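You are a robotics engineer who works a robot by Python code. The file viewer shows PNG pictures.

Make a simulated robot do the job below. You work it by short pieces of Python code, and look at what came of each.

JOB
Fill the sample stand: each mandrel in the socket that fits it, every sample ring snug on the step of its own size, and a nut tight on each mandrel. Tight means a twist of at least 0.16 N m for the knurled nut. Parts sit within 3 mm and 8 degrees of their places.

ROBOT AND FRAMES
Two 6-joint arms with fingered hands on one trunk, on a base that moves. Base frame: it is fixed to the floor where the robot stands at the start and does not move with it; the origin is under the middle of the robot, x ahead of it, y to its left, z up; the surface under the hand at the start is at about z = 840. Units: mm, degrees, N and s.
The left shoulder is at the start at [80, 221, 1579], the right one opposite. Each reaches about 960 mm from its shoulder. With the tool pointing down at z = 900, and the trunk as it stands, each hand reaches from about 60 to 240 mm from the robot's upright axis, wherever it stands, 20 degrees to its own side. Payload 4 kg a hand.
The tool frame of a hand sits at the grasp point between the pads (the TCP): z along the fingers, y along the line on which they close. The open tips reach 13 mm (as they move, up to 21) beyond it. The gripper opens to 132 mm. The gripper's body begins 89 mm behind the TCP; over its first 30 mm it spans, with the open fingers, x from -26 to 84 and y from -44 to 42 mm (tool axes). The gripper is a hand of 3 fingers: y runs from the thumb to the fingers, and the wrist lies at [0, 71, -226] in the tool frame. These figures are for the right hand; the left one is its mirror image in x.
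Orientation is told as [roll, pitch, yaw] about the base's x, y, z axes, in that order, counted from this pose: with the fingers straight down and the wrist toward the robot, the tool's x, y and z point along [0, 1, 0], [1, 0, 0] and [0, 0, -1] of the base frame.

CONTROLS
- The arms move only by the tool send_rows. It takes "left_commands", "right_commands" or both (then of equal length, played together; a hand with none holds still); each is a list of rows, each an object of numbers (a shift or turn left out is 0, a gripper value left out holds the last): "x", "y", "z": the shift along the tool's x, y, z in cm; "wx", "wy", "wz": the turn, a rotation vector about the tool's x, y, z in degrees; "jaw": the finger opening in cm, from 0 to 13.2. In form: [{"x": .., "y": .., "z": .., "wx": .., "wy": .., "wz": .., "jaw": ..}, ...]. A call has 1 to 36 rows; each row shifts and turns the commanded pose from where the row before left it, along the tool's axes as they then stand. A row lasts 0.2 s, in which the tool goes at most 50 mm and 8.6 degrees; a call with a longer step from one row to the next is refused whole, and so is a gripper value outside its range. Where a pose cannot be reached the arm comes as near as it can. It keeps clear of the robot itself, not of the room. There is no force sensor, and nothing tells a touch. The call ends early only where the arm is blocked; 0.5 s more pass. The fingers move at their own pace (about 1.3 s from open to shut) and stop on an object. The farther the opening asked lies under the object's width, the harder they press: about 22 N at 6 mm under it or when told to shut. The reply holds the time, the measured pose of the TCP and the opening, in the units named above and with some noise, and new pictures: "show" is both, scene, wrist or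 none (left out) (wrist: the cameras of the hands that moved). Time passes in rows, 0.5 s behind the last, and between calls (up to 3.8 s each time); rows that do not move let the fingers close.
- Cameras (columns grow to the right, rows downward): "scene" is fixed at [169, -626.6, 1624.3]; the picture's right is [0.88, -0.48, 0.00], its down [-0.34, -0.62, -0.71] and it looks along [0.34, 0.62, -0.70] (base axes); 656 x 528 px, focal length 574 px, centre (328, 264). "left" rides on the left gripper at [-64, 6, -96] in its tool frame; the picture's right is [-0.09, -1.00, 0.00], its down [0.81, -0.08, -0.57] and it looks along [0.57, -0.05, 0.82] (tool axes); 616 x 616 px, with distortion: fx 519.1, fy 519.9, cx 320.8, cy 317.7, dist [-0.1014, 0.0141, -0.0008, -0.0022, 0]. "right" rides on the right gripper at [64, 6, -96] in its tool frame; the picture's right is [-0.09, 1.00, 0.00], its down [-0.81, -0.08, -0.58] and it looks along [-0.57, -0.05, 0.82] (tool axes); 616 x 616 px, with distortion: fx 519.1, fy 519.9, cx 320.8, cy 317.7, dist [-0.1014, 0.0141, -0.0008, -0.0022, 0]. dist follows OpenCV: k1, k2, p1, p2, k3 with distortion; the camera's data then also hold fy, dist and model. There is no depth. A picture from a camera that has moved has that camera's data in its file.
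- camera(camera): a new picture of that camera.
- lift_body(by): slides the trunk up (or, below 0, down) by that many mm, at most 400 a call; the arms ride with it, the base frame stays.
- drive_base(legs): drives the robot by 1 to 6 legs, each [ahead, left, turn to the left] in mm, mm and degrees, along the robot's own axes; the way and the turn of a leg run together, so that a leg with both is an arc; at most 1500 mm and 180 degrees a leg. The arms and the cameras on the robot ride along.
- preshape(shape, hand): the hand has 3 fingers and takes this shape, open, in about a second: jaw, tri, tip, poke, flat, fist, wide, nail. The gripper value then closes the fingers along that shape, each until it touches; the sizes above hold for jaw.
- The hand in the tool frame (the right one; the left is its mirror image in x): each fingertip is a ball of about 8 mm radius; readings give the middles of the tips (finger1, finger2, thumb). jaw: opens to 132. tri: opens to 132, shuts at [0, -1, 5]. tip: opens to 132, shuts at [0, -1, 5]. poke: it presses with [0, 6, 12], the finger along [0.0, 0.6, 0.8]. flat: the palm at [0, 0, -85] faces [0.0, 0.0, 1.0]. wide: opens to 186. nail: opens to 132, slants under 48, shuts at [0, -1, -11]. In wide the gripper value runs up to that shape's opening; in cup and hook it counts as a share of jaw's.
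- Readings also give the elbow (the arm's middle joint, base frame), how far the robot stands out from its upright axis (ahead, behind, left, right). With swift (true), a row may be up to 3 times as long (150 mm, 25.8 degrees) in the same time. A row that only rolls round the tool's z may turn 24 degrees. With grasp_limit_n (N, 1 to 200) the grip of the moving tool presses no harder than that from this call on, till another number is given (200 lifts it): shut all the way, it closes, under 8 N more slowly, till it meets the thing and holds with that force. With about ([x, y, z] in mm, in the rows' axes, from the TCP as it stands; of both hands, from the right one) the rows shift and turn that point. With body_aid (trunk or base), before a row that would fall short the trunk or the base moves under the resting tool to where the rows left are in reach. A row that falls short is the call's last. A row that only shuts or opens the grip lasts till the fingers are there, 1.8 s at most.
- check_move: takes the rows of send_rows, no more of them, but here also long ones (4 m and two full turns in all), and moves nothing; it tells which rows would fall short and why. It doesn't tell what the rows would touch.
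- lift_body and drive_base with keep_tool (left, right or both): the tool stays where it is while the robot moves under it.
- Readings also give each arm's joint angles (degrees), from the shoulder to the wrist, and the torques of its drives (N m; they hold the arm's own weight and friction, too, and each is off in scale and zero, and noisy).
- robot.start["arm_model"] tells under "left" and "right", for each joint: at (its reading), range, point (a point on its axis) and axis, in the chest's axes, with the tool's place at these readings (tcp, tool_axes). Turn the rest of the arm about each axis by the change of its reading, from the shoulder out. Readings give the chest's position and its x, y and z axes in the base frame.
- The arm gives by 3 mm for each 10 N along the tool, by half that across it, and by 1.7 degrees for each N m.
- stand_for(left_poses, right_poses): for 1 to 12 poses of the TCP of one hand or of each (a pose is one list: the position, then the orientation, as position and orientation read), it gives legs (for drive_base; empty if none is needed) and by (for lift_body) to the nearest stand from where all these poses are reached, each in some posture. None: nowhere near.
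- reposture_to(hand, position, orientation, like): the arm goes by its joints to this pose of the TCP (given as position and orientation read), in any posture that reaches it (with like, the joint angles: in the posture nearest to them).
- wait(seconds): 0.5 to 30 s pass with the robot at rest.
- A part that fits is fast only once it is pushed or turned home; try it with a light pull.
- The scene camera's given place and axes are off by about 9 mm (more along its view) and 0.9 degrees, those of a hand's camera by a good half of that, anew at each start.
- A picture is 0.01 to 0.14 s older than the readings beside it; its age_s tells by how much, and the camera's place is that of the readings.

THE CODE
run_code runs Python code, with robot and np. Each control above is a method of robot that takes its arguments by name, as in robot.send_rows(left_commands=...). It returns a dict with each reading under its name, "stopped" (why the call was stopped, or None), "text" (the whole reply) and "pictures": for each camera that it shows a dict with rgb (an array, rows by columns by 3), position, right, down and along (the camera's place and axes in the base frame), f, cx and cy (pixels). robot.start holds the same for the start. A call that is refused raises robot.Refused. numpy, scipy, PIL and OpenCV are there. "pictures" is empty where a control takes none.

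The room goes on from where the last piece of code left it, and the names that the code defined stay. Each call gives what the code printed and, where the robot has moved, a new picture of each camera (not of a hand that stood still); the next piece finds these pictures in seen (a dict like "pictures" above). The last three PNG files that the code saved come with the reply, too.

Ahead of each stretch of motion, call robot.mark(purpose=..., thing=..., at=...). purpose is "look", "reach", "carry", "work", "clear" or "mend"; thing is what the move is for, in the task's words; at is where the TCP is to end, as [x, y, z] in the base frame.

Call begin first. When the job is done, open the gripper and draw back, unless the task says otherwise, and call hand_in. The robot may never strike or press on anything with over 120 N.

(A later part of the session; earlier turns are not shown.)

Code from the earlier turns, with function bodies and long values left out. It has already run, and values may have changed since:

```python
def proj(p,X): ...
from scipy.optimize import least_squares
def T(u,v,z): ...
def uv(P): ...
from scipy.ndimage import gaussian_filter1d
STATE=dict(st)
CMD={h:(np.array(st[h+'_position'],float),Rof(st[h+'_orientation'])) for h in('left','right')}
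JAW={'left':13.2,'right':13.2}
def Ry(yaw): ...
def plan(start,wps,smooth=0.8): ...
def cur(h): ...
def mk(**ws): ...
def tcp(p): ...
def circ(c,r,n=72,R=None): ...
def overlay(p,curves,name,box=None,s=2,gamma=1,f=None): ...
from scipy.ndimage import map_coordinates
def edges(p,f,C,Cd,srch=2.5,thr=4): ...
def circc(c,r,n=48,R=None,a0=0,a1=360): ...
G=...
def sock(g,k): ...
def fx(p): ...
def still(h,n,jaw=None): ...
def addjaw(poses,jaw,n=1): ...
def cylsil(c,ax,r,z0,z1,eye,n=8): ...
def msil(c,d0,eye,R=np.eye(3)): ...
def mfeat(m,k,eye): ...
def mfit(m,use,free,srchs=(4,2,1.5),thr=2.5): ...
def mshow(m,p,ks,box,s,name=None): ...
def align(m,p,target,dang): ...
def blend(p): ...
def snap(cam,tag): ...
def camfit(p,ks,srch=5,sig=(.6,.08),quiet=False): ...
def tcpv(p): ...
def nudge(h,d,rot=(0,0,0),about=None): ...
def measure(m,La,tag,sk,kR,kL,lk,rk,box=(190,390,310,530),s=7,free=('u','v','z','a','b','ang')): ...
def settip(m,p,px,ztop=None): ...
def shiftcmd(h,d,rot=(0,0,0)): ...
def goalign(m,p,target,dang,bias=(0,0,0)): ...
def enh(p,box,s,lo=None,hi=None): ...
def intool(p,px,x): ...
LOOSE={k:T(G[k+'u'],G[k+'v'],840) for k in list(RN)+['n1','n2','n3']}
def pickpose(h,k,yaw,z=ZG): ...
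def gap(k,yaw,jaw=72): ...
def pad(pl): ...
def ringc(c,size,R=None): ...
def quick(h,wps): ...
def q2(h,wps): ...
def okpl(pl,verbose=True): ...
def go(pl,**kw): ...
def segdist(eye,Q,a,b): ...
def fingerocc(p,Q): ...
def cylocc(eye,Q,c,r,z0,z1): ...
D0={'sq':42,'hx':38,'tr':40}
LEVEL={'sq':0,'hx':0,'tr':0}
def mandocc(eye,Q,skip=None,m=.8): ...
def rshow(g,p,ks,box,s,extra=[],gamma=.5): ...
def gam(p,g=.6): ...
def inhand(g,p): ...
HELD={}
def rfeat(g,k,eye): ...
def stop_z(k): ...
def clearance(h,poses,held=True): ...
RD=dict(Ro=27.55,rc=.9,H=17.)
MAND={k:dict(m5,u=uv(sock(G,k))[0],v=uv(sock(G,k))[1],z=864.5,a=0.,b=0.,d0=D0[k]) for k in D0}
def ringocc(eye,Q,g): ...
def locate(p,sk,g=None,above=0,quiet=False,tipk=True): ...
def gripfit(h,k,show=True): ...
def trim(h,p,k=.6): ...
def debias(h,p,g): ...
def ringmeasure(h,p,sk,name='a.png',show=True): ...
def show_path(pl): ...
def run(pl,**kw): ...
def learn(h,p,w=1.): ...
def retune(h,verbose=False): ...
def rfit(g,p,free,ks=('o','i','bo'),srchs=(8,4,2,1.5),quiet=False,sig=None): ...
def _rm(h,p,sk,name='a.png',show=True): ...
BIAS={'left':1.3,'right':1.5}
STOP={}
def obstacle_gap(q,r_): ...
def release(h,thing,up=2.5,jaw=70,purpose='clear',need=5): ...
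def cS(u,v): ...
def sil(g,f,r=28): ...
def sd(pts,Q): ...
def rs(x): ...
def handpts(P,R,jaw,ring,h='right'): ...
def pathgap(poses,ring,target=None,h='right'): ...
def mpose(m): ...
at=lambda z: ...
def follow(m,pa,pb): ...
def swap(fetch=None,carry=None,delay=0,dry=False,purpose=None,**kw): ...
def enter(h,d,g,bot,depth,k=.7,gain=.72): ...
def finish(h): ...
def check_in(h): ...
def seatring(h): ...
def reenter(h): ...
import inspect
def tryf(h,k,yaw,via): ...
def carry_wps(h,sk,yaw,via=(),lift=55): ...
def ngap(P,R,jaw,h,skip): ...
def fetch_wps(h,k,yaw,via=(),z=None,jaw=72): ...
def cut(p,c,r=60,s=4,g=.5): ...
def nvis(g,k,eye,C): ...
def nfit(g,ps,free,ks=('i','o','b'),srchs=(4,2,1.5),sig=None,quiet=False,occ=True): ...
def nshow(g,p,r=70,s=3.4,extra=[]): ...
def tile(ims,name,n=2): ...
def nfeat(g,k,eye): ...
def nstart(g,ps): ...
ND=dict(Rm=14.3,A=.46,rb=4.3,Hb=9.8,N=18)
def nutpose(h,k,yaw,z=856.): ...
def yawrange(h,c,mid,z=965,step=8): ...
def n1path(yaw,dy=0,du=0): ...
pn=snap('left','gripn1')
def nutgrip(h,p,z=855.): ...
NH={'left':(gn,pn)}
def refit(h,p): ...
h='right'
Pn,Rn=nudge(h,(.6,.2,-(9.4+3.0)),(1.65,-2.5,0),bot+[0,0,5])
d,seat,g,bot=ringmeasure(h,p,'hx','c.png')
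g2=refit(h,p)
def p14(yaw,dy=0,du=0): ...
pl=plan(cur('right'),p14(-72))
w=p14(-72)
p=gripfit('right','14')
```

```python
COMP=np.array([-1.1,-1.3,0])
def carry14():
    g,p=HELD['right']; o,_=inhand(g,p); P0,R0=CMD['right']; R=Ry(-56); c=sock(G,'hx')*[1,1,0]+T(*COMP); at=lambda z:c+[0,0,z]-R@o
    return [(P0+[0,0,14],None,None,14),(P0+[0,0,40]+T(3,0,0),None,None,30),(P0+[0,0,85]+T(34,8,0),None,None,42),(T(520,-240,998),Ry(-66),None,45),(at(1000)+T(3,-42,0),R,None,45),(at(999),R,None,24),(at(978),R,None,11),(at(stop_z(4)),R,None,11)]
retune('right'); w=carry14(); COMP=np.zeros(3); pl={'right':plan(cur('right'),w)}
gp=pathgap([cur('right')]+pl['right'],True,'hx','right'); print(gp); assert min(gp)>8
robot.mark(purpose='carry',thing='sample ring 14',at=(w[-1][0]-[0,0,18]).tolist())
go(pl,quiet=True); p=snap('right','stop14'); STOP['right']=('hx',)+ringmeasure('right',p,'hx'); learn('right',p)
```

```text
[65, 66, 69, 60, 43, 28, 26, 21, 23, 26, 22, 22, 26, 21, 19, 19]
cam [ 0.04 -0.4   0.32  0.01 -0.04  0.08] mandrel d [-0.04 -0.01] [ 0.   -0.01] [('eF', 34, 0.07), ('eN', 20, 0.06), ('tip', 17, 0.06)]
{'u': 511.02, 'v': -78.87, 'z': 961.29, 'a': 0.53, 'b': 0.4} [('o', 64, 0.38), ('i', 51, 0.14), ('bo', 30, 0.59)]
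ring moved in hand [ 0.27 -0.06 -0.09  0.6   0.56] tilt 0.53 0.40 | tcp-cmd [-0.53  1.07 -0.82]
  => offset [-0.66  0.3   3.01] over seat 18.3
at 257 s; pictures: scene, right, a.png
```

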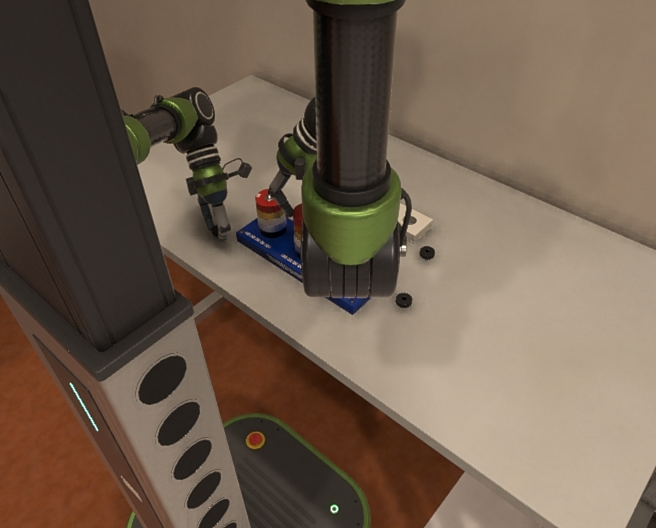

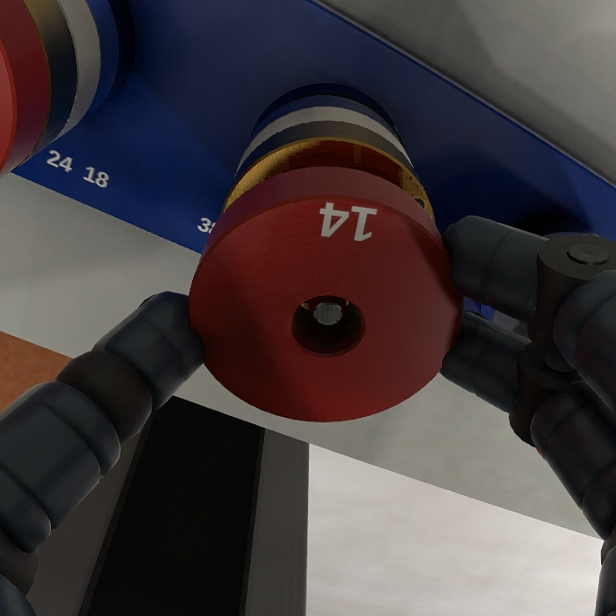

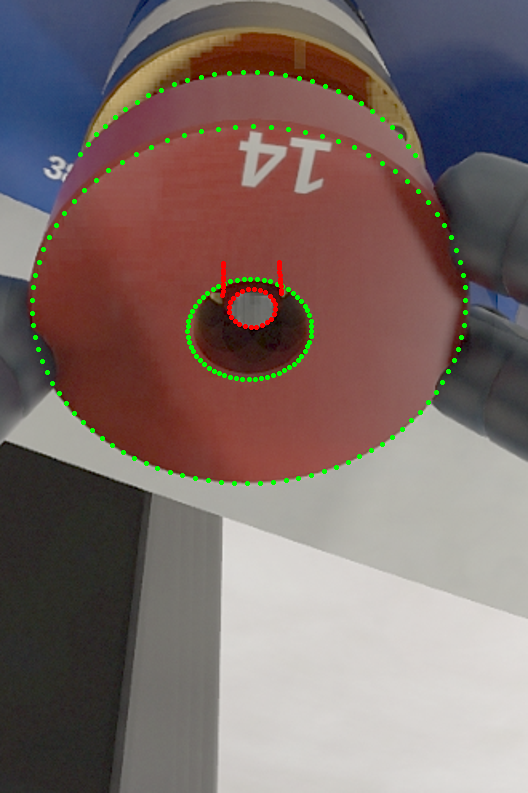

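```python
h='right'; sk,d,seat,g,bot=STOP[h]
go({h:enter(h,d*[1,0,1],g,bot,d[2]+5.8,k=0,gain=.4)},quiet=True); check_in(h); finish(h)
```

```text
cam [-0.82 -0.71  0.06 -0.04 -0.1   0.03] mandrel d [-0.45 -0.19] [ 0.03 -0.09] [('eF', 32, 0.12), ('eN', 20, 0.05), ('s5', 14, 0.4), ('tip', 23, 0.14)]
{'u': 510.76, 'v': -79.45, 'z': 952.66, 'a': 0.85, 'b': 0.15} [('o', 59, 0.29), ('i', 52, 0.15), ('bo', 30, 0.56)]
ring moved in hand [-0.    0.02 -0.07  0.29 -0.21] tilt 0.85 0.15 | tcp-cmd [-1.06  0.47 -0.58]
  => offset [-0.32  0.03 -5.63] over seat 9.7
cam [-0.4  -0.44  0.69 -0.06 -0.06 -0.01] mandrel d [-0.49 -0.07] [ 0.01 -0.1 ] [('eF', 32, 0.07), ('eN', 19, 0.08), ('s5', 20, 0.45), ('tip', 23, 0.16)]
{'u': 511.07, 'v': -78.95, 'z': 943.35, 'a': 0.49, 'b': -0.07} [('o', 64, 0.13), ('i', 14, 0.05)]
ring moved in hand [ 0.27  0.29  0.8  -0.32 -0.14] tilt 0.49 -0.07 | tcp-cmd [-1.15  0.7   1.48]
  => offset [  0.1    0.29 -14.93] over seat 0.4
opened 68.7 [[12.3, 42.5, 4.3], [-12.5, 42.0, 4.2], [0.3, -44.0, 3.8]]
seated sample ring 14 {'sq': 5, 'hx': 5, 'tr': 5}
at 262 s; pictures: scene, right, c.png
```

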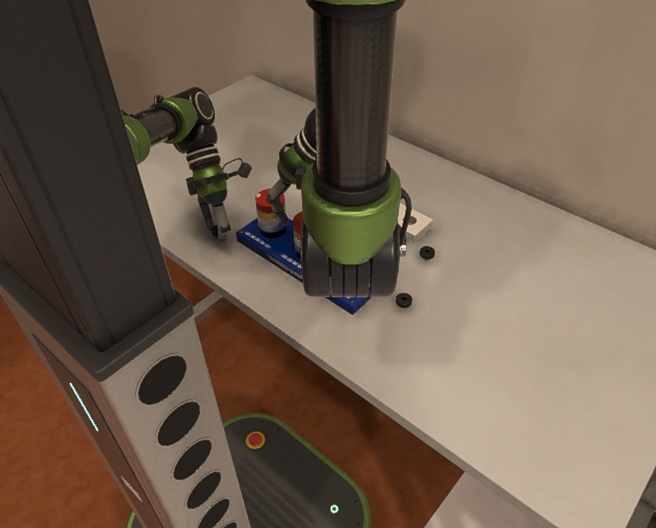

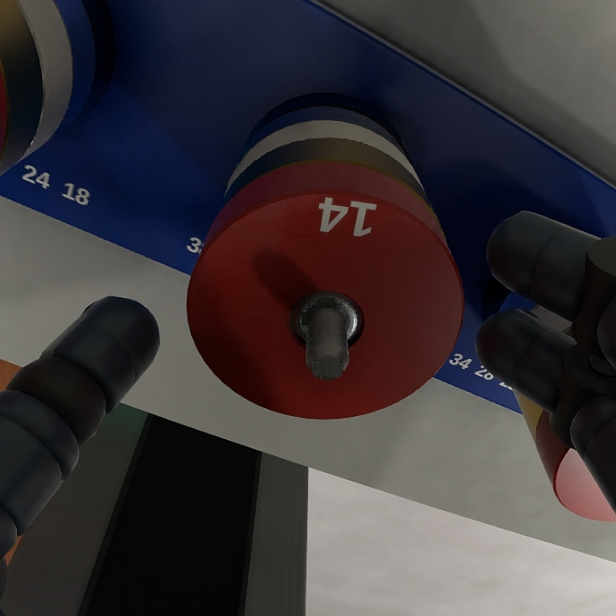

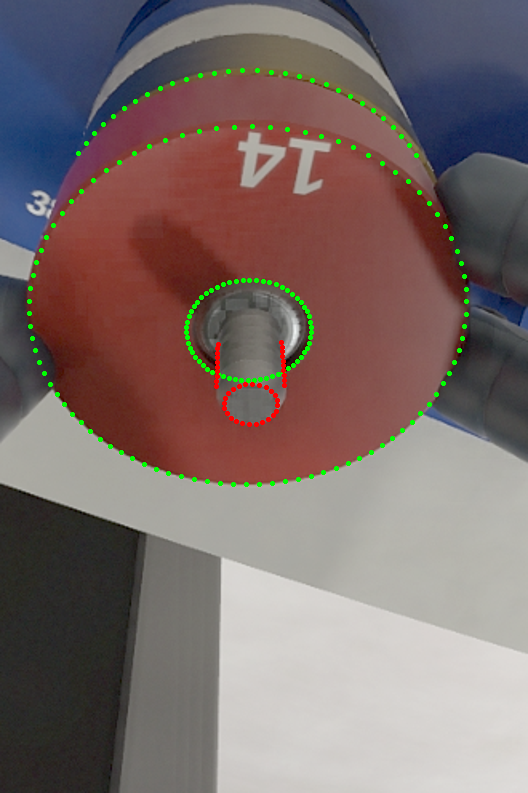

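```python
from scipy.ndimage import gaussian_filter
def nphase(g,p,half=70):
    f=fx(p); c,R=mpose(g); eye=f['position']; e=R.T@(c-eye); az=np.arctan2(e[1],e[0])
    t=az+np.radians(np.arange(-half,half,.5)); img=(p['rgb']/255.)**.5; out=[]
    def ring(r):
        C=c+np.c_[r*np.cos(t),r*np.sin(t),0*t]@R.T; w=proj(f,C); return C,np.stack([map_coordinates(img[...,k],[w[:,1],w[:,0]],order=1) for k in range(3)],-1)
    C,_=ring(g['Rm']+1); ok=~fingerocc(p,C); I=np.mean([ring(g['Rm']+d)[1] for d in np.arange(-.7,.71,.2)],0)
    A=gaussian_filter1d(ring(g['Rm']-1.6)[1],8,axis=0); B=gaussian_filter1d(ring(g['Rm']+1.6)[1],8,axis=0)
    s=((I-B)*(A-B)).sum(1)/(((A-B)**2).sum(1)+1e-3); s=s-gaussian_filter1d(s,20); z=(s*np.exp(1j*18*t))[ok].mean()
    return np.degrees(np.angle(z))/18%20,abs(z)
def smoothpic(p,s=.8):
    q=dict(p); q['rgb']=gaussian_filter(p['rgb'].astype(float),(s,s,0)); return q
def nutfit(g,p,sig=None,first=(10,5,2),quiet=False):
    g=nfit(g,[p],['u','v'],('i',),first,quiet=True,occ=False)
    for it in range(2):
        ph,amp=nphase(g,p); g['ph']=ph
        g=nfit(g,[p],['u','v','z','ph','a','b'],srchs=(2.5,1.5),sig=sig or dict(z=1.5,a=1.5,b=1.5,ph=2),quiet=(it==0 or quiet))
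    return g
gn=nutfit(dict(NH['left'][0],a=0.,b=0.),pn); print(nphase(gn,pn),inhand(gn,pn)); nshow(gn,pn,90,4).save('b.png')
def c_n1(yaw,dy=0,du=0):
    g,p=NH['left']; o,_=inhand(g,p); P0,R0=CMD['left']; R=Ry(yaw+dy); c=sock(G,'sq')*[1,1,0]; e=T(du,0,0); at=lambda z:c+[0,0,z]-R@o+e
    return [(P0+[0,0,12],None,None,9),(P0+[0,0,36]+T(3,0,0),None,None,24),(P0+[0,0,74]+T(26,4,0)+e,Ry(71+dy),None,36),(T(516,84,990)+e,Ry(96+dy),None,36),(at(992)+T(3,14,0),Ry(yaw+dy-14),None,30),(at(986),R,None,14),(at(976),R,None,8)]
NH['left']=(gn,pn); retune('left')
for yaw in(140,146,150): print(yaw,[okpl({'left':plan(cur('left'),c_n1(yaw,dy,du))},False) for dy,du in((0,0),(-3,0),(3,0),(0,-6))])
pl=plan(cur('left'),c_n1(148)); print(pathgap([cur('left')]+pl,False,None,'left')); show_path({'left':pl})
```

```text
{'u': 445.26, 'v': 112.26, 'z': 857.07, 'ph': 4.96, 'a': -2.22, 'b': 0.22, 'cost': 0.43} [('i', 36, 0.63), ('o', 67, 0.28), ('b', 23, 0.21)]
(np.float64(5.3595884978106945), np.float64(0.13918163080285384)) (array([0.46, 2.14, 0.12]), array([ 0.01,  0.04, -1.  ]))
140 [True, True, True, True]
146 [True, True, True, True]
150 [True, True, True, True]
[29, 30, 33, 40, 42, 34, 28, 27, 31, 32, 27, 23, 21, 19, 17, 14, 10, 8]
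left [[446, 111, 857], [446, 111, 863], [448, 111, 878], [456, 112, 902], [471, 112, 928], [485, 106, 948], [498, 97, 965], [510, 88, 982], [516, 78, 990], [516, 69, 991], [516, 59, 991], [516, 50, 991], [516, 40, 992], [516, 32, 991], [514, 25, 987], [513, 21, 982], [513, 21, 977], [513, 21, 976]]
at 262 s; pictures: scene, b.png
```

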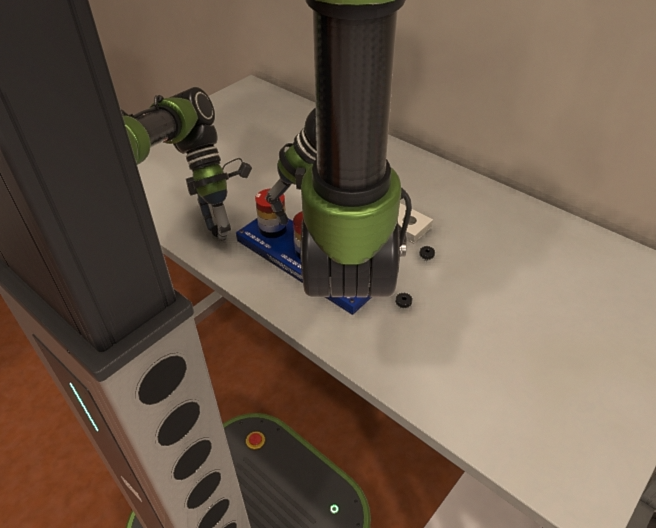

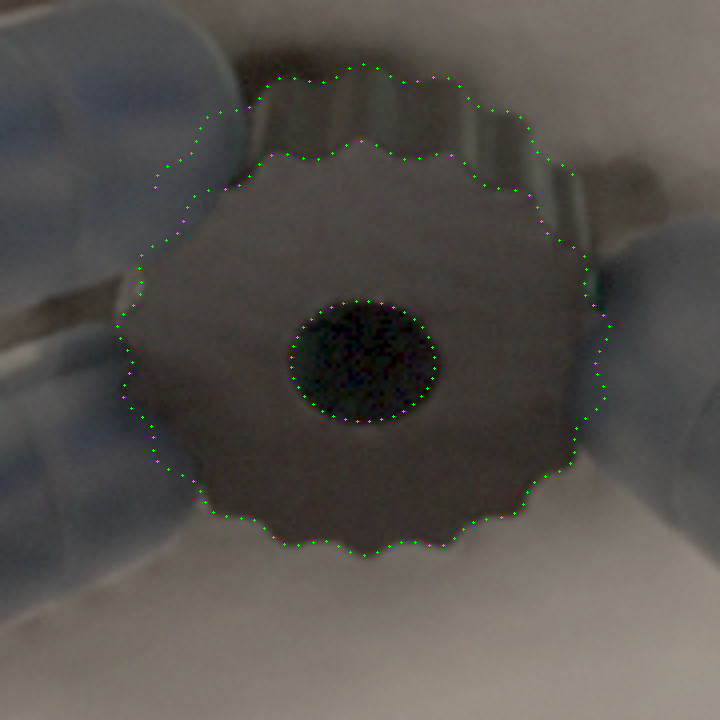

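```python
_fo=fingerocc
def nearfinger(p,Q,d=11.5):
    P,R=tcp(p); o=np.zeros(len(Q),bool)
    for t in p['state'][p['cam']+'_fingertips']: o|=np.linalg.norm(Q-(P+R@np.array(t)),axis=1)<d
    return o
src=inspect.getsource(nfit).replace("keep&=~fingerocc(p,C[i])","keep&=~(fingerocc(p,C[i])|nearfinger(p,C[i]))"); exec(src)
gn=nutfit(dict(NH['left'][0],a=0.,b=0.,z=856.),pn); print(nphase(gn,pn),inhand(gn,pn)); nshow(gn,pn,90,4).save('b.png')
g3=nfit(gn,[pn],['u','v','z','ph','a','b','rb'],srchs=(2.5,1.5),sig=dict(z=1.5,a=1.5,b=1.5,ph=3))
```

```text
{'u': 445.27, 'v': 112.25, 'z': 857.11, 'ph': 5.03, 'a': -2.09, 'b': 0.12, 'cost': 0.43} [('i', 36, 0.6), ('o', 51, 0.28), ('b', 23, 0.21)]
(np.float64(5.307439333976869), np.float64(0.1393094868424764)) (array([0.46, 2.13, 0.08]), array([ 0.01,  0.03, -1.  ]))
{'u': 445.21, 'v': 112.25, 'z': 857.03, 'ph': 5.15, 'a': -2.41, 'b': 0.08, 'rb': 4.47, 'cost': 0.32} [('i', 36, 0.23), ('o', 51, 0.22), ('b', 24, 0.17)]
at 262 s; pictures: b.png
```

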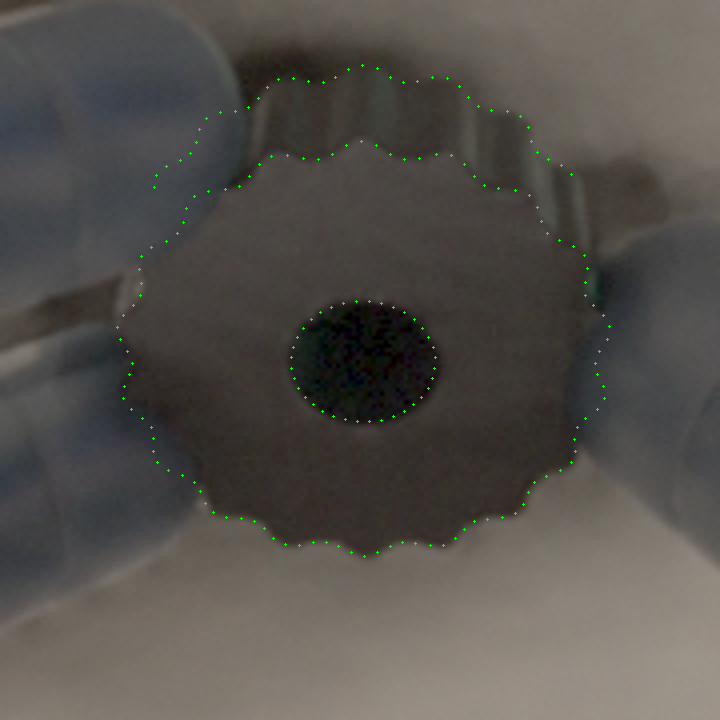

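```python
ND['rb']=4.45; gn=dict(g3); NH['left']=(gn,pn)
def p_n3(yaw,dy=0,du=0):
    P0,R0=CMD['right']; P,R=nutpose('right','n3',yaw+dy,854.8); e=T(du,0,0)
    return [(P0+[0,0,26],None,None,24),(P0+[0,0,42]+T(6,-40,0),None,66,36),(T(536,-225,988)+e,Ry(yaw+dy+2),50,45),(P+[0,0,78]+T(0,3,0)+e,R,48,42),(P+[0,0,34]+e,R,48,28),(P+e,R,48,15)]
retune('right'); retune('left')
for yaw in(-58,-64,-70):
    pl=plan(cur('right'),p_n3(yaw))
    print(yaw,[okpl({'right':plan(cur('right'),p_n3(yaw,dy,du))},False) for dy,du in((0,0),(-4,0),(4,0),(0,-6))],pathgap([cur('right')]+pl,False,None,'right'))
show_path({'right':pl})
```

```text
-58 [True, True, True, True] [5, 5, 8, 13, 17, 10, 9, 11, 17, 17, 17, 17, 17]
-64 [True, True, True, True] [5, 5, 8, 13, 16, 10, 8, 10, 15, 14, 15, 15, 15]
-70 [True, True, True, True] [5, 5, 8, 13, 16, 10, 8, 9, 14, 12, 13, 13, 13]
right [[510, -78, 947], [511, -82, 962], [514, -102, 978], [520, -139, 985], [528, -181, 987], [535, -221, 982], [538, -252, 959], [539, -272, 929], [539, -278, 902], [539, -279, 882], [539, -279, 867], [539, -279, 857], [539, -279, 855]]
at 262 s; pictures: scene
```

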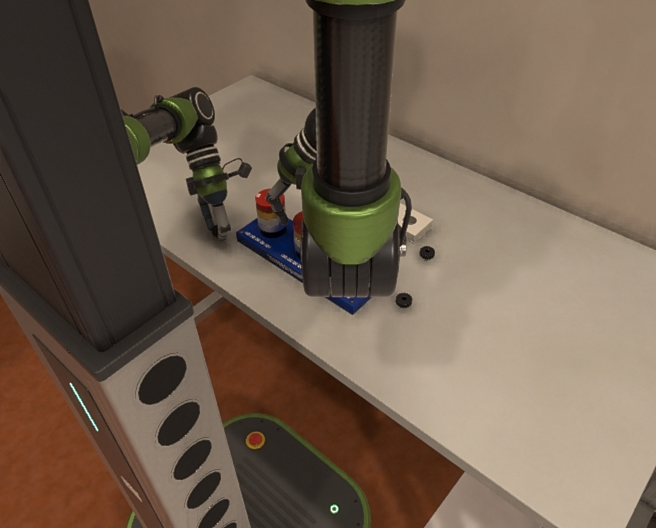

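```python
wr=p_n3(-57); wr[2]=(T(543,-238,990),)+wr[2][1:]; wl=c_n1(148); wl[-1]=(wl[-1][0]+[0,0,1.5],)+wl[-1][1:]
pl={'right':plan(cur('right'),wr),'left':plan(cur('left'),wl)}
print(pathgap([cur('right')]+pl['right'],False,None,'right'))
pl['right']=addjaw(addjaw(pl['right'],48),12)
robot.mark(purpose='carry',thing='knurled nut',at=(wl[-1][0]-[0,0,5]).tolist())
r=go(pl,quiet=True)
for h in pl: print(h,r[h+'_gripper_width'],r[h+'_fingertips'])
pL=snap('left','nstopL'); pR=snap('right','gripn3')
```

```text
[5, 5, 8, 13, 18, 13, 14, 16, 18, 17, 18, 18, 18]
right 24.3 [[13.0, 18.9, 4.9], [-12.2, 18.3, 4.8], [0.0, -18.3, 2.3]]
left 25.2 [[-11.5, 18.2, 3.9], [12.6, 18.6, 3.4], [-0.3, -19.3, 3.3]]
at 266 s; pictures: scene, right, left
```

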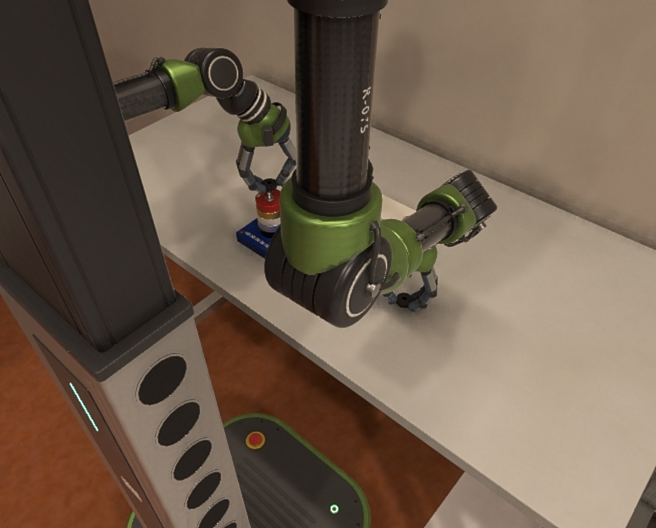

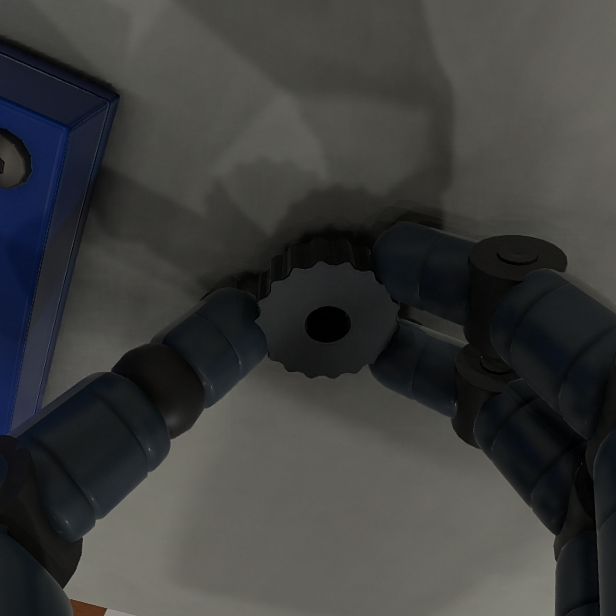

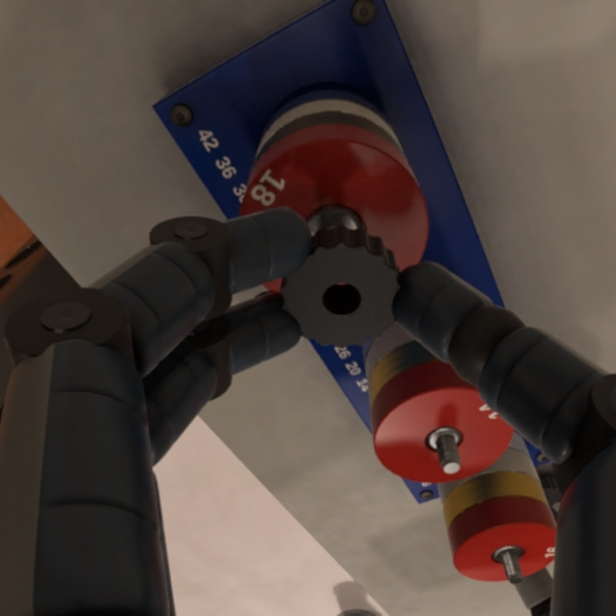

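```python
NBIAS={'left':0.,'right':0.}
def nfollow(g0,p0,p):
    g=follow(dict(g0,ang=0),p0,p); g['ph']=(g0['ph']+g['ang'])%20; return g
def nutmeasure(h,p,sk,g=None,name='a.png',quiet=False,sig=None):
    gh=g
    if gh is None: g=nfollow(*NH[h],p)
    locate(p,sk,dict(g,Rocc=17,size=0),above=6,tipk=False,quiet=quiet)
    if gh is None: g=nfollow(*NH[h],p)
    gp=dict(g); g=nutfit(g,p,sig=sig or dict(u=2,v=2,z=1.2,a=1.5,b=1.5,ph=2),quiet=quiet)
    c,R=mpose(g); bot=c-15*R[:,2]; d=uv(bot)-[MAND[sk]['u'],MAND[sk]['v'],0]
    print(h,sk,'bottom off %.2f %.2f z %.2f | top off %.2f %.2f | tilt %.1f %.1f ph %.1f (exp %.1f)'%(*d,g['u']-MAND[sk]['u'],g['v']-MAND[sk]['v'],g['a'],g['b'],g['ph']%20,gp['ph']%20),'in hand',inhand(g,p)[0].round(1),'tcp-cmd',uv(tcpv(p)[0]-CMD[h][0]).round(1))
    if name:
        f=fx(p); nshow(g,p,130,2.8,[(circ(T(MAND[sk]['u'],MAND[sk]['v'],944.2),r_,60),(255,255,0)) for r_ in(27.2,(D0[sk]-24)/2+1.3)]).save(name)
    return g,d,bot
gL,dL,botL=nutmeasure('left',pL,'sq'); NH['left']=(gL,pL); learn('left',pL)
P,R=tcp(pR); w=uv(P+R@[0,1.5,0]); gR=nutfit(dict(ND,u=w[0],v=w[1],z=855.5,a=0.,b=0.,ph=0.),pR,first=(16,10,4,2)); print(inhand(gR,pR),uv(P-CMD['right'][0]))
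nshow(gR,pR,90,4).save('b.png'); NH['right']=(gR,pR); learn('right',pR,.7); LOOSE.pop('n3'); print(MAND['sq'],BIAS)
```

```text
cam [ 0.32  0.4   0.96 -0.01  0.02 -0.01] mandrel d [0. 0.] [0. 0.] [('eF', 39, 0.07), ('eN', 37, 0.08), ('eL', 32, 0.03), ('eR', 3, 0.08)]
{'u': 512.78, 'v': 20.08, 'z': 977.96, 'ph': 5.46, 'a': -1.52, 'b': -1.57, 'cost': 0.31} [('i', 34, 0.19), ('o', 52, 0.34), ('b', 25, 0.15)]
left sq bottom off 1.96 -1.72 z 962.97 | top off 1.55 -1.32 | tilt -1.5 -1.6 ph 5.5 (exp 5.0) in hand [0.5 1.  0.5] tcp-cmd [ 0.6 -0.7  0.8]
{'u': 540.68, 'v': -281.1, 'z': 855.56, 'ph': 13.33, 'a': 3.27, 'b': -0.28, 'cost': 0.37} [('i', 35, 0.4), ('o', 57, 0.28), ('b', 25, 0.2)]
(array([ 2.  ,  2.55, -0.94]), array([-0.04,  0.04, -1.  ])) [-1.45 -0.84 -0.18]
{'fl': np.float64(17.494583466296618), 'fa': np.float64(7.650563636452226), 'top': np.float64(93.51262915399015), 'tr': np.float64(3.007071879056511), 't5': 79.0, 'u': np.float64(511.23459639118124), 'v': np.float64(21.399324432783487), 'z': 864.5, 'a': 0.0, 'b': 0.0, 'ang': np.float64(10.231181291644921), 'd0': 42, 'k': 'sq', 'dr': np.float64(-0.07941086574415047)} {'left': 1.3, 'right': 1.5}
at 266 s; pictures: a.png, b.png
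```

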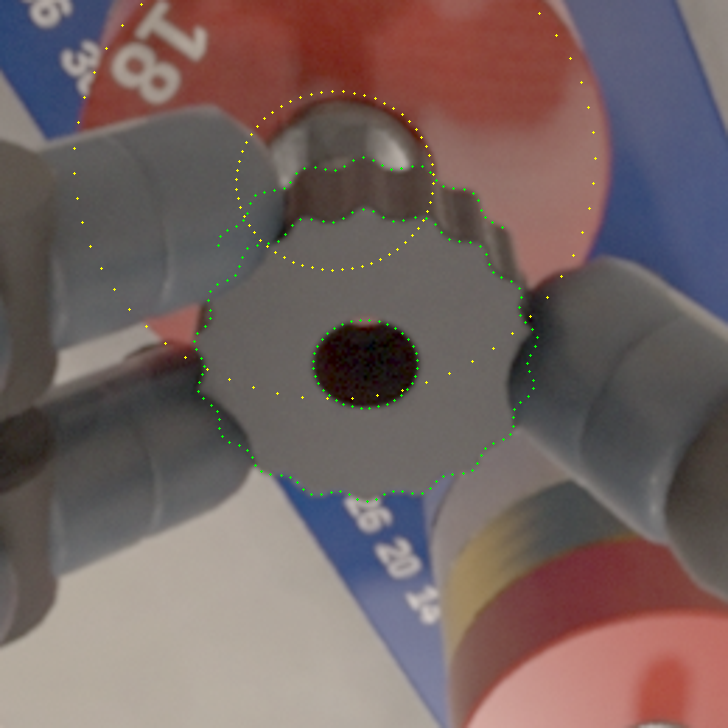

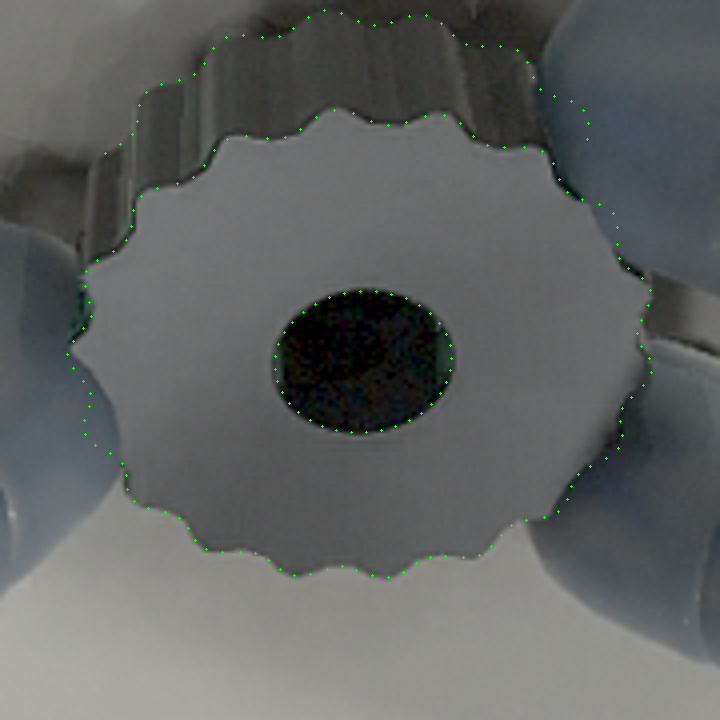

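```python
def topring(p,sk,g,quiet=False):
    m=MAND[sk]; r=dict(RD,u=m['u'],v=m['v'],z=944.2,a=0.,b=0.,size=D0[sk]-24,ang=0); f=fx(p); eye=f['position']; pg=gam(p,.7)
    x=np.array([m['u'],m['v'],27.7])
    az=np.degrees(np.arctan2(*(eye-T(m['u'],m['v'],0))[[1,0]]))
    for s in(6,3,2):
        def ft(x):
            c=T(x[0],x[1],0); A=circc(c+[0,0,943.6],x[2],40,None,az+80,az+280); B=cylsil(c,np.array([0,0,1.]),x[2]+.2,930,942,eye,6); D=circc(c+[0,0,928.8],x[2],24,None,az-55,az+55)
            return np.vstack([A[0],B[0],D[0]]),np.vstack([A[1],B[1],D[1]])
        C,Cd=ft(x); i,w,n=edges(pg,f,C,Cd,srch=s,thr=3); keep=~(fingerocc(p,C[i])|ringocc(eye,C[i],dict(g,Rocc=17,size=0))); i,w,n=i[keep],w[keep],n[keep]
        rs=lambda x:((proj(f,ft(x)[0][i]).reshape(-1,2)-w)*n).sum(1)
        x=least_squares(lambda x:np.r_[rs(x),(x[2]-27.8)*5],x,loss='cauchy',f_scale=.6).x
    if not quiet: print('top ring',sk,x[:2]-[m['u'],m['v']],x[2],len(i),np.median(np.abs(rs(x))))
    return x
for sk in D0: topring(pL,sk,gL)
ex=[]
for sk in('hx','tr'): ex+=[(q[None],(255,255,0)) for k in('tip','s5') for q in mfeat(MAND[sk],k,fx(pL)['position'])[0][::2]]
overlay(pL,ex,'a.png',(400,410,560,600),5,.7,fx(pL))
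m=MAND['sq']; overlay(pL,[(q[None],(255,255,0)) for q in circ(T(m['u'],m['v'],943.3),8,30)],'b.png',(290,190,380,260),9,.7,fx(pL))
```

```text
top ring sq [ 0.98 -0.23] 27.798443381656 37 0.31408665353799026
top ring hx [0.16 0.1 ] 28.15757577573328 51 0.2443344651896041
top ring tr [1.48 0.56] 28.59502145749387 57 0.3704120954450889
at 266 s; pictures: a.png, b.png
```

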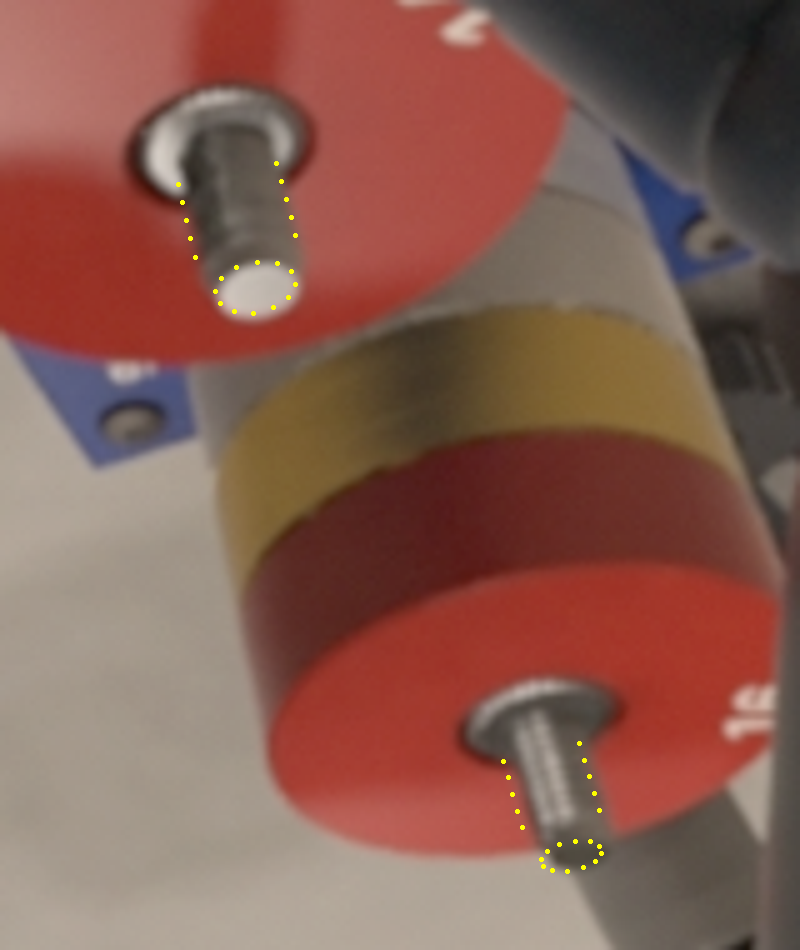

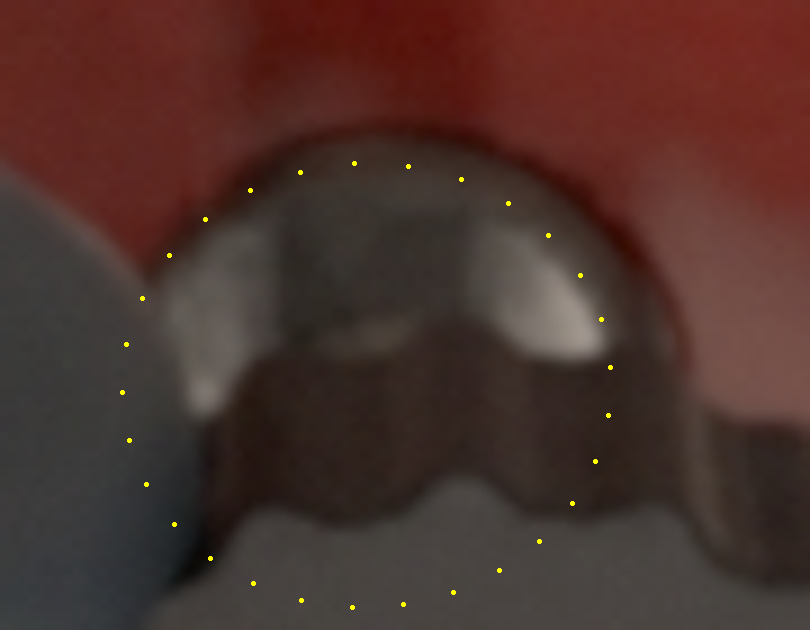

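```python
h='left'; STUD={'sq':np.array([.35,-.1]),'hx':np.array([-.3,-.05]),'tr':np.array([.25,.15])}
e=dL[:2]-STUD['sq']
Pn,Rn=nudge(h,(-e[0]*.72,-e[1]*.72,-3.2),(1.0,1.3,0),botL); go({h:[(Pn,Rn,JAW[h]*10)]*2},quiet=True)
pL=snap(h,'nstopL2'); gL,dL,botL=nutmeasure(h,pL,'sq'); NH[h]=(gL,pL); topring(pL,'sq',gL)
```

```text
cam [ 0.54  0.87  0.63  0.01  0.01 -0.02] mandrel d [0. 0.] [0. 0.] [('eF', 39, 0.09), ('eN', 37, 0.15), ('eL', 33, 0.04), ('eR', 3, 0.13)]
{'u': 511.86, 'v': 21.5, 'z': 975.6, 'ph': 5.29, 'a': -0.58, 'b': 0.24, 'cost': 0.35} [('i', 34, 0.26), ('o', 56, 0.29), ('b', 26, 0.23)]
left sq bottom off 0.56 -0.05 z 960.60 | top off 0.63 0.10 | tilt -0.6 0.2 ph 5.3 (exp 5.5) in hand [0.4 1.  0.3] tcp-cmd [ 0.4 -0.3  1.4]
top ring sq [ 0.71 -0.17] 27.86671225587518 37 0.2324887929320904
at 267 s; pictures: scene, a.png
```

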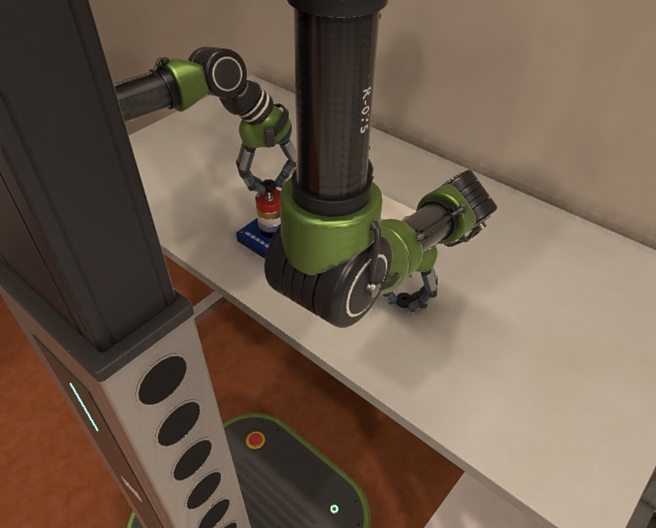

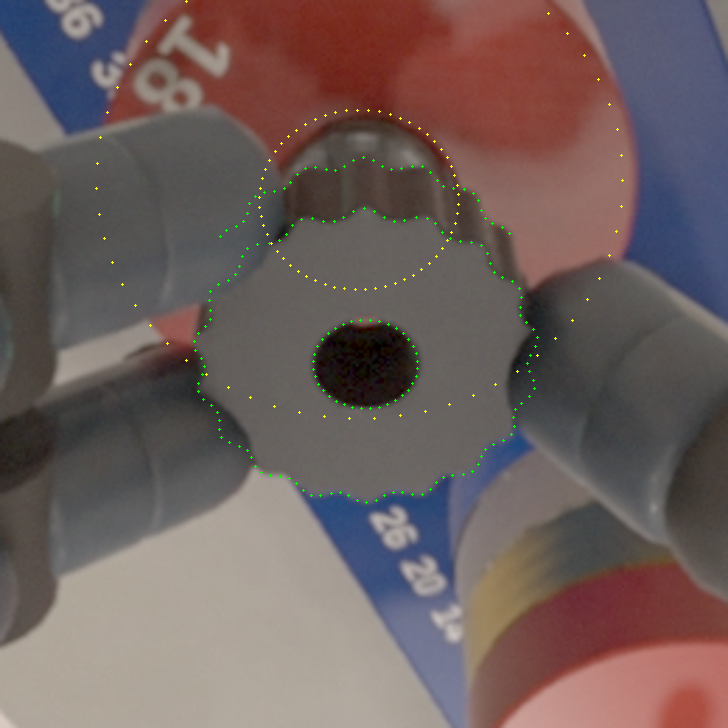

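```python
P,R=CMD[h]; j=JAW[h]*10
go({h:[(P-[0,0,z],R,j) for z in(1.5,3,4.5,6)]},quiet=True)
pL=snap(h,'nonL'); gL,dL,botL=nutmeasure(h,pL,'sq'); NH[h]=(gL,pL); topring(pL,'sq',gL); print(STATE['left_fingertips'])
```

```text
cam [-0.81  0.11  0.76  0.01 -0.03 -0.05] mandrel d [0. 0.] [0. 0.] [('eF', 37, 0.06), ('eN', 36, 0.12), ('eL', 33, 0.04), ('eR', 3, 0.03)]
{'u': 511.22, 'v': 21.11, 'z': 969.39, 'ph': 5.38, 'a': -0.61, 'b': 0.46, 'cost': 0.33} [('i', 36, 0.19), ('o', 53, 0.27), ('b', 23, 0.27)]
left sq bottom off -0.14 -0.45 z 954.39 | top off -0.02 -0.29 | tilt -0.6 0.5 ph 5.4 (exp 5.3) in hand [0.4 1.  0.2] tcp-cmd [-0.2 -0.7  1.1]
top ring sq [ 0.72 -0.33] 27.945412234050377 31 0.27631152272980225
[[-11.5, 18.2, 3.9], [12.6, 18.6, 3.4], [-0.3, -19.3, 3.3]]
at 268 s; pictures: scene, left, a.png
```

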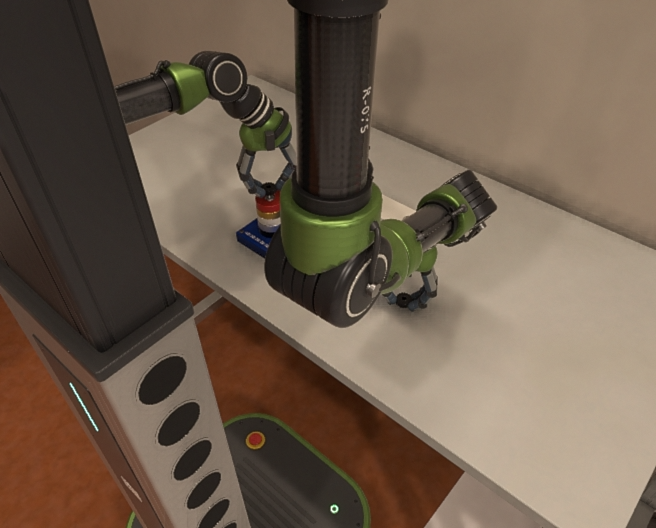

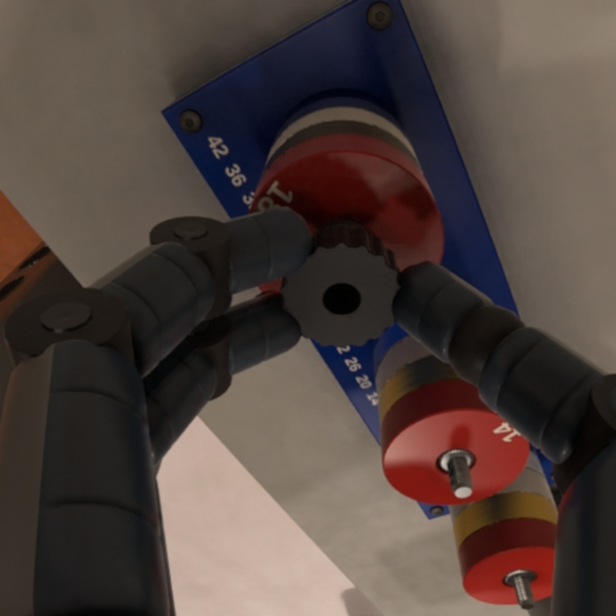

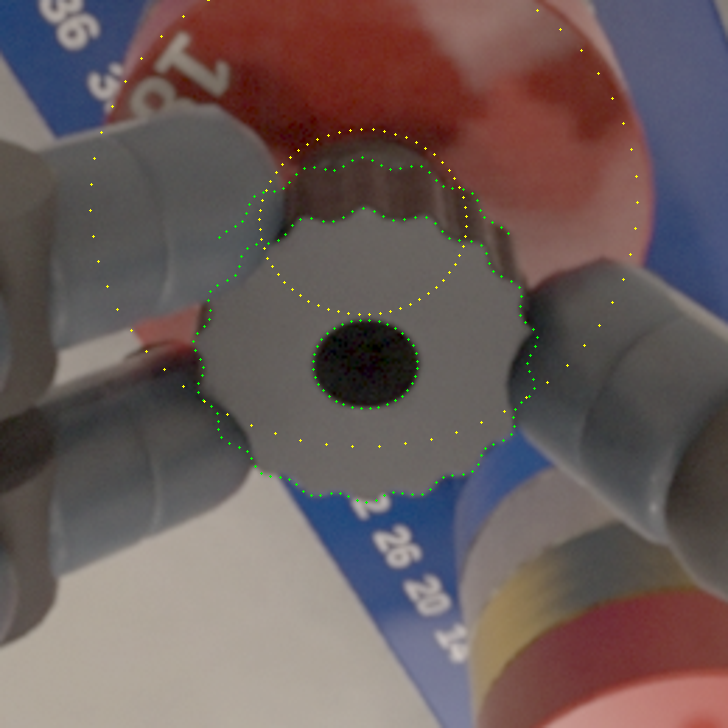

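```python
P,R=CMD[h]
go({h:[(P-[0,0,z],R,j) for z in(1.5,3)]},quiet=True)
pL=snap(h,'nonL2'); gL,dL,botL=nutmeasure(h,pL,'sq'); NH[h]=(gL,pL); print(STATE['left_fingertips'],STATE['left_joint torques'])
```

```text
cam [-0.68  0.45 -0.07  0.02 -0.02 -0.07] mandrel d [0. 0.] [0. 0.] [('eF', 37, 0.06), ('eN', 36, 0.17), ('eL', 33, 0.04), ('eR', 3, 0.01)]
{'u': 511.35, 'v': 21.67, 'z': 966.11, 'ph': 5.51, 'a': -0.94, 'b': -0.31, 'cost': 0.43} [('i', 36, 0.33), ('o', 55, 0.31), ('b', 23, 0.54)]
left sq bottom off 0.19 0.03 z 951.11 | top off 0.11 0.27 | tilt -0.9 -0.3 ph 5.5 (exp 5.4) in hand [ 0.1  1.  -0.1] tcp-cmd [-0.2 -0.4  0.5]
[[-11.5, 18.2, 3.9], [12.6, 18.6, 3.4], [-0.3, -19.3, 3.3]] [-0.39, -0.8, 0.35, 6.63, -0.11, 0.31, -0.02]
at 269 s; pictures: scene, left, a.png
```

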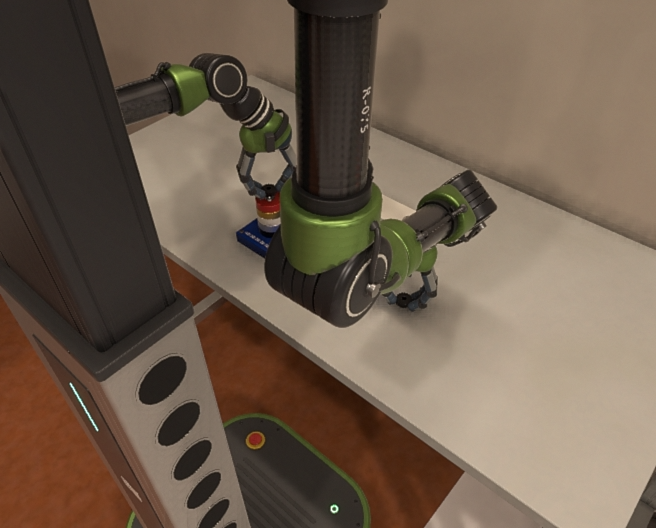

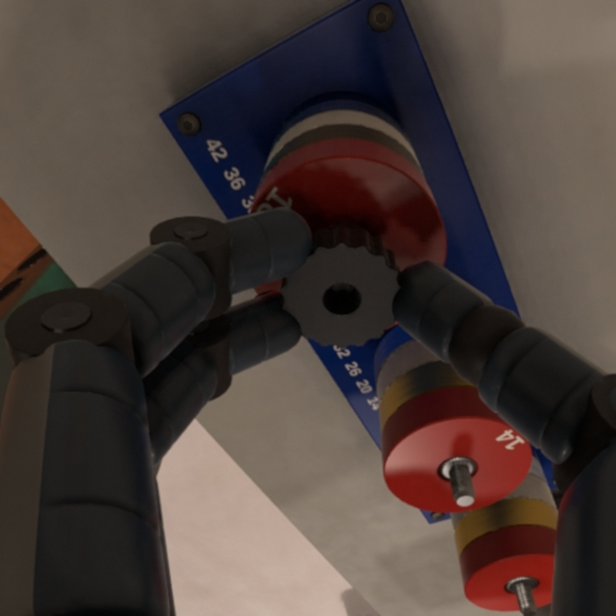

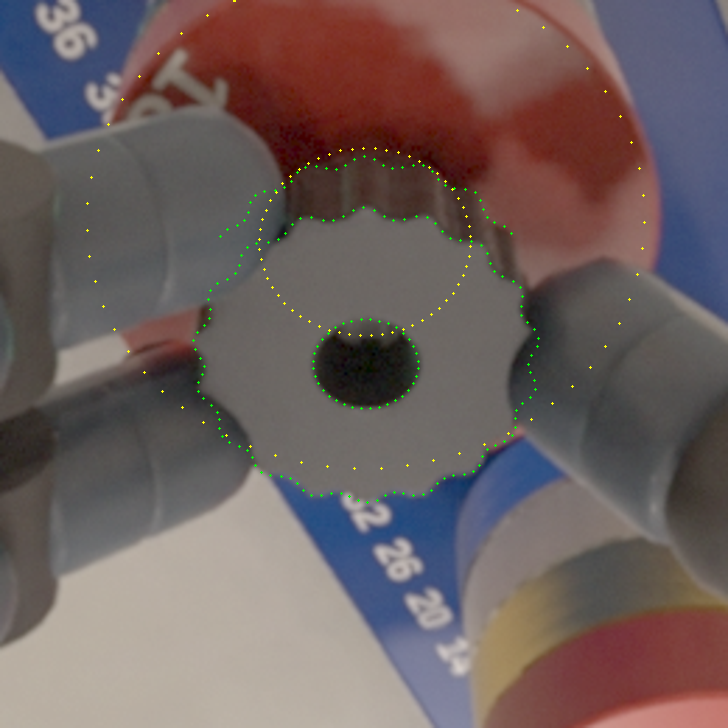

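```python
P,R=CMD[h]
go({h:[(P-[0,0,z],R,j) for z in(1.8,3.5)]},quiet=True)
pL=snap(h,'nonL3'); gL,dL,botL=nutmeasure(h,pL,'sq'); NH[h]=(gL,pL); print(STATE['left_fingertips'],STATE['left_joint torques'])
```

```text
cam [-0.15  0.74  0.22 -0.01  0.01 -0.05] mandrel d [0. 0.] [0. 0.] [('eF', 37, 0.06), ('eN', 36, 0.15), ('eL', 33, 0.03), ('eR', 3, 0.04)]
{'u': 511.75, 'v': 21.57, 'z': 965.28, 'ph': 5.37, 'a': -0.43, 'b': -0.54, 'cost': 0.38} [('i', 35, 0.27), ('o', 55, 0.31), ('b', 25, 0.3)]
left sq bottom off 0.66 0.06 z 950.28 | top off 0.52 0.17 | tilt -0.4 -0.5 ph 5.4 (exp 5.5) in hand [-0.   0.9 -0.8] tcp-cmd [ 0.  -0.5  2.5]
[[-11.5, 18.2, 3.9], [12.6, 18.6, 3.4], [-0.3, -19.3, 3.3]] [-1.0, -2.18, 0.4, 4.43, -0.23, -0.15, 0.05]
at 269 s; pictures: scene, a.png
```

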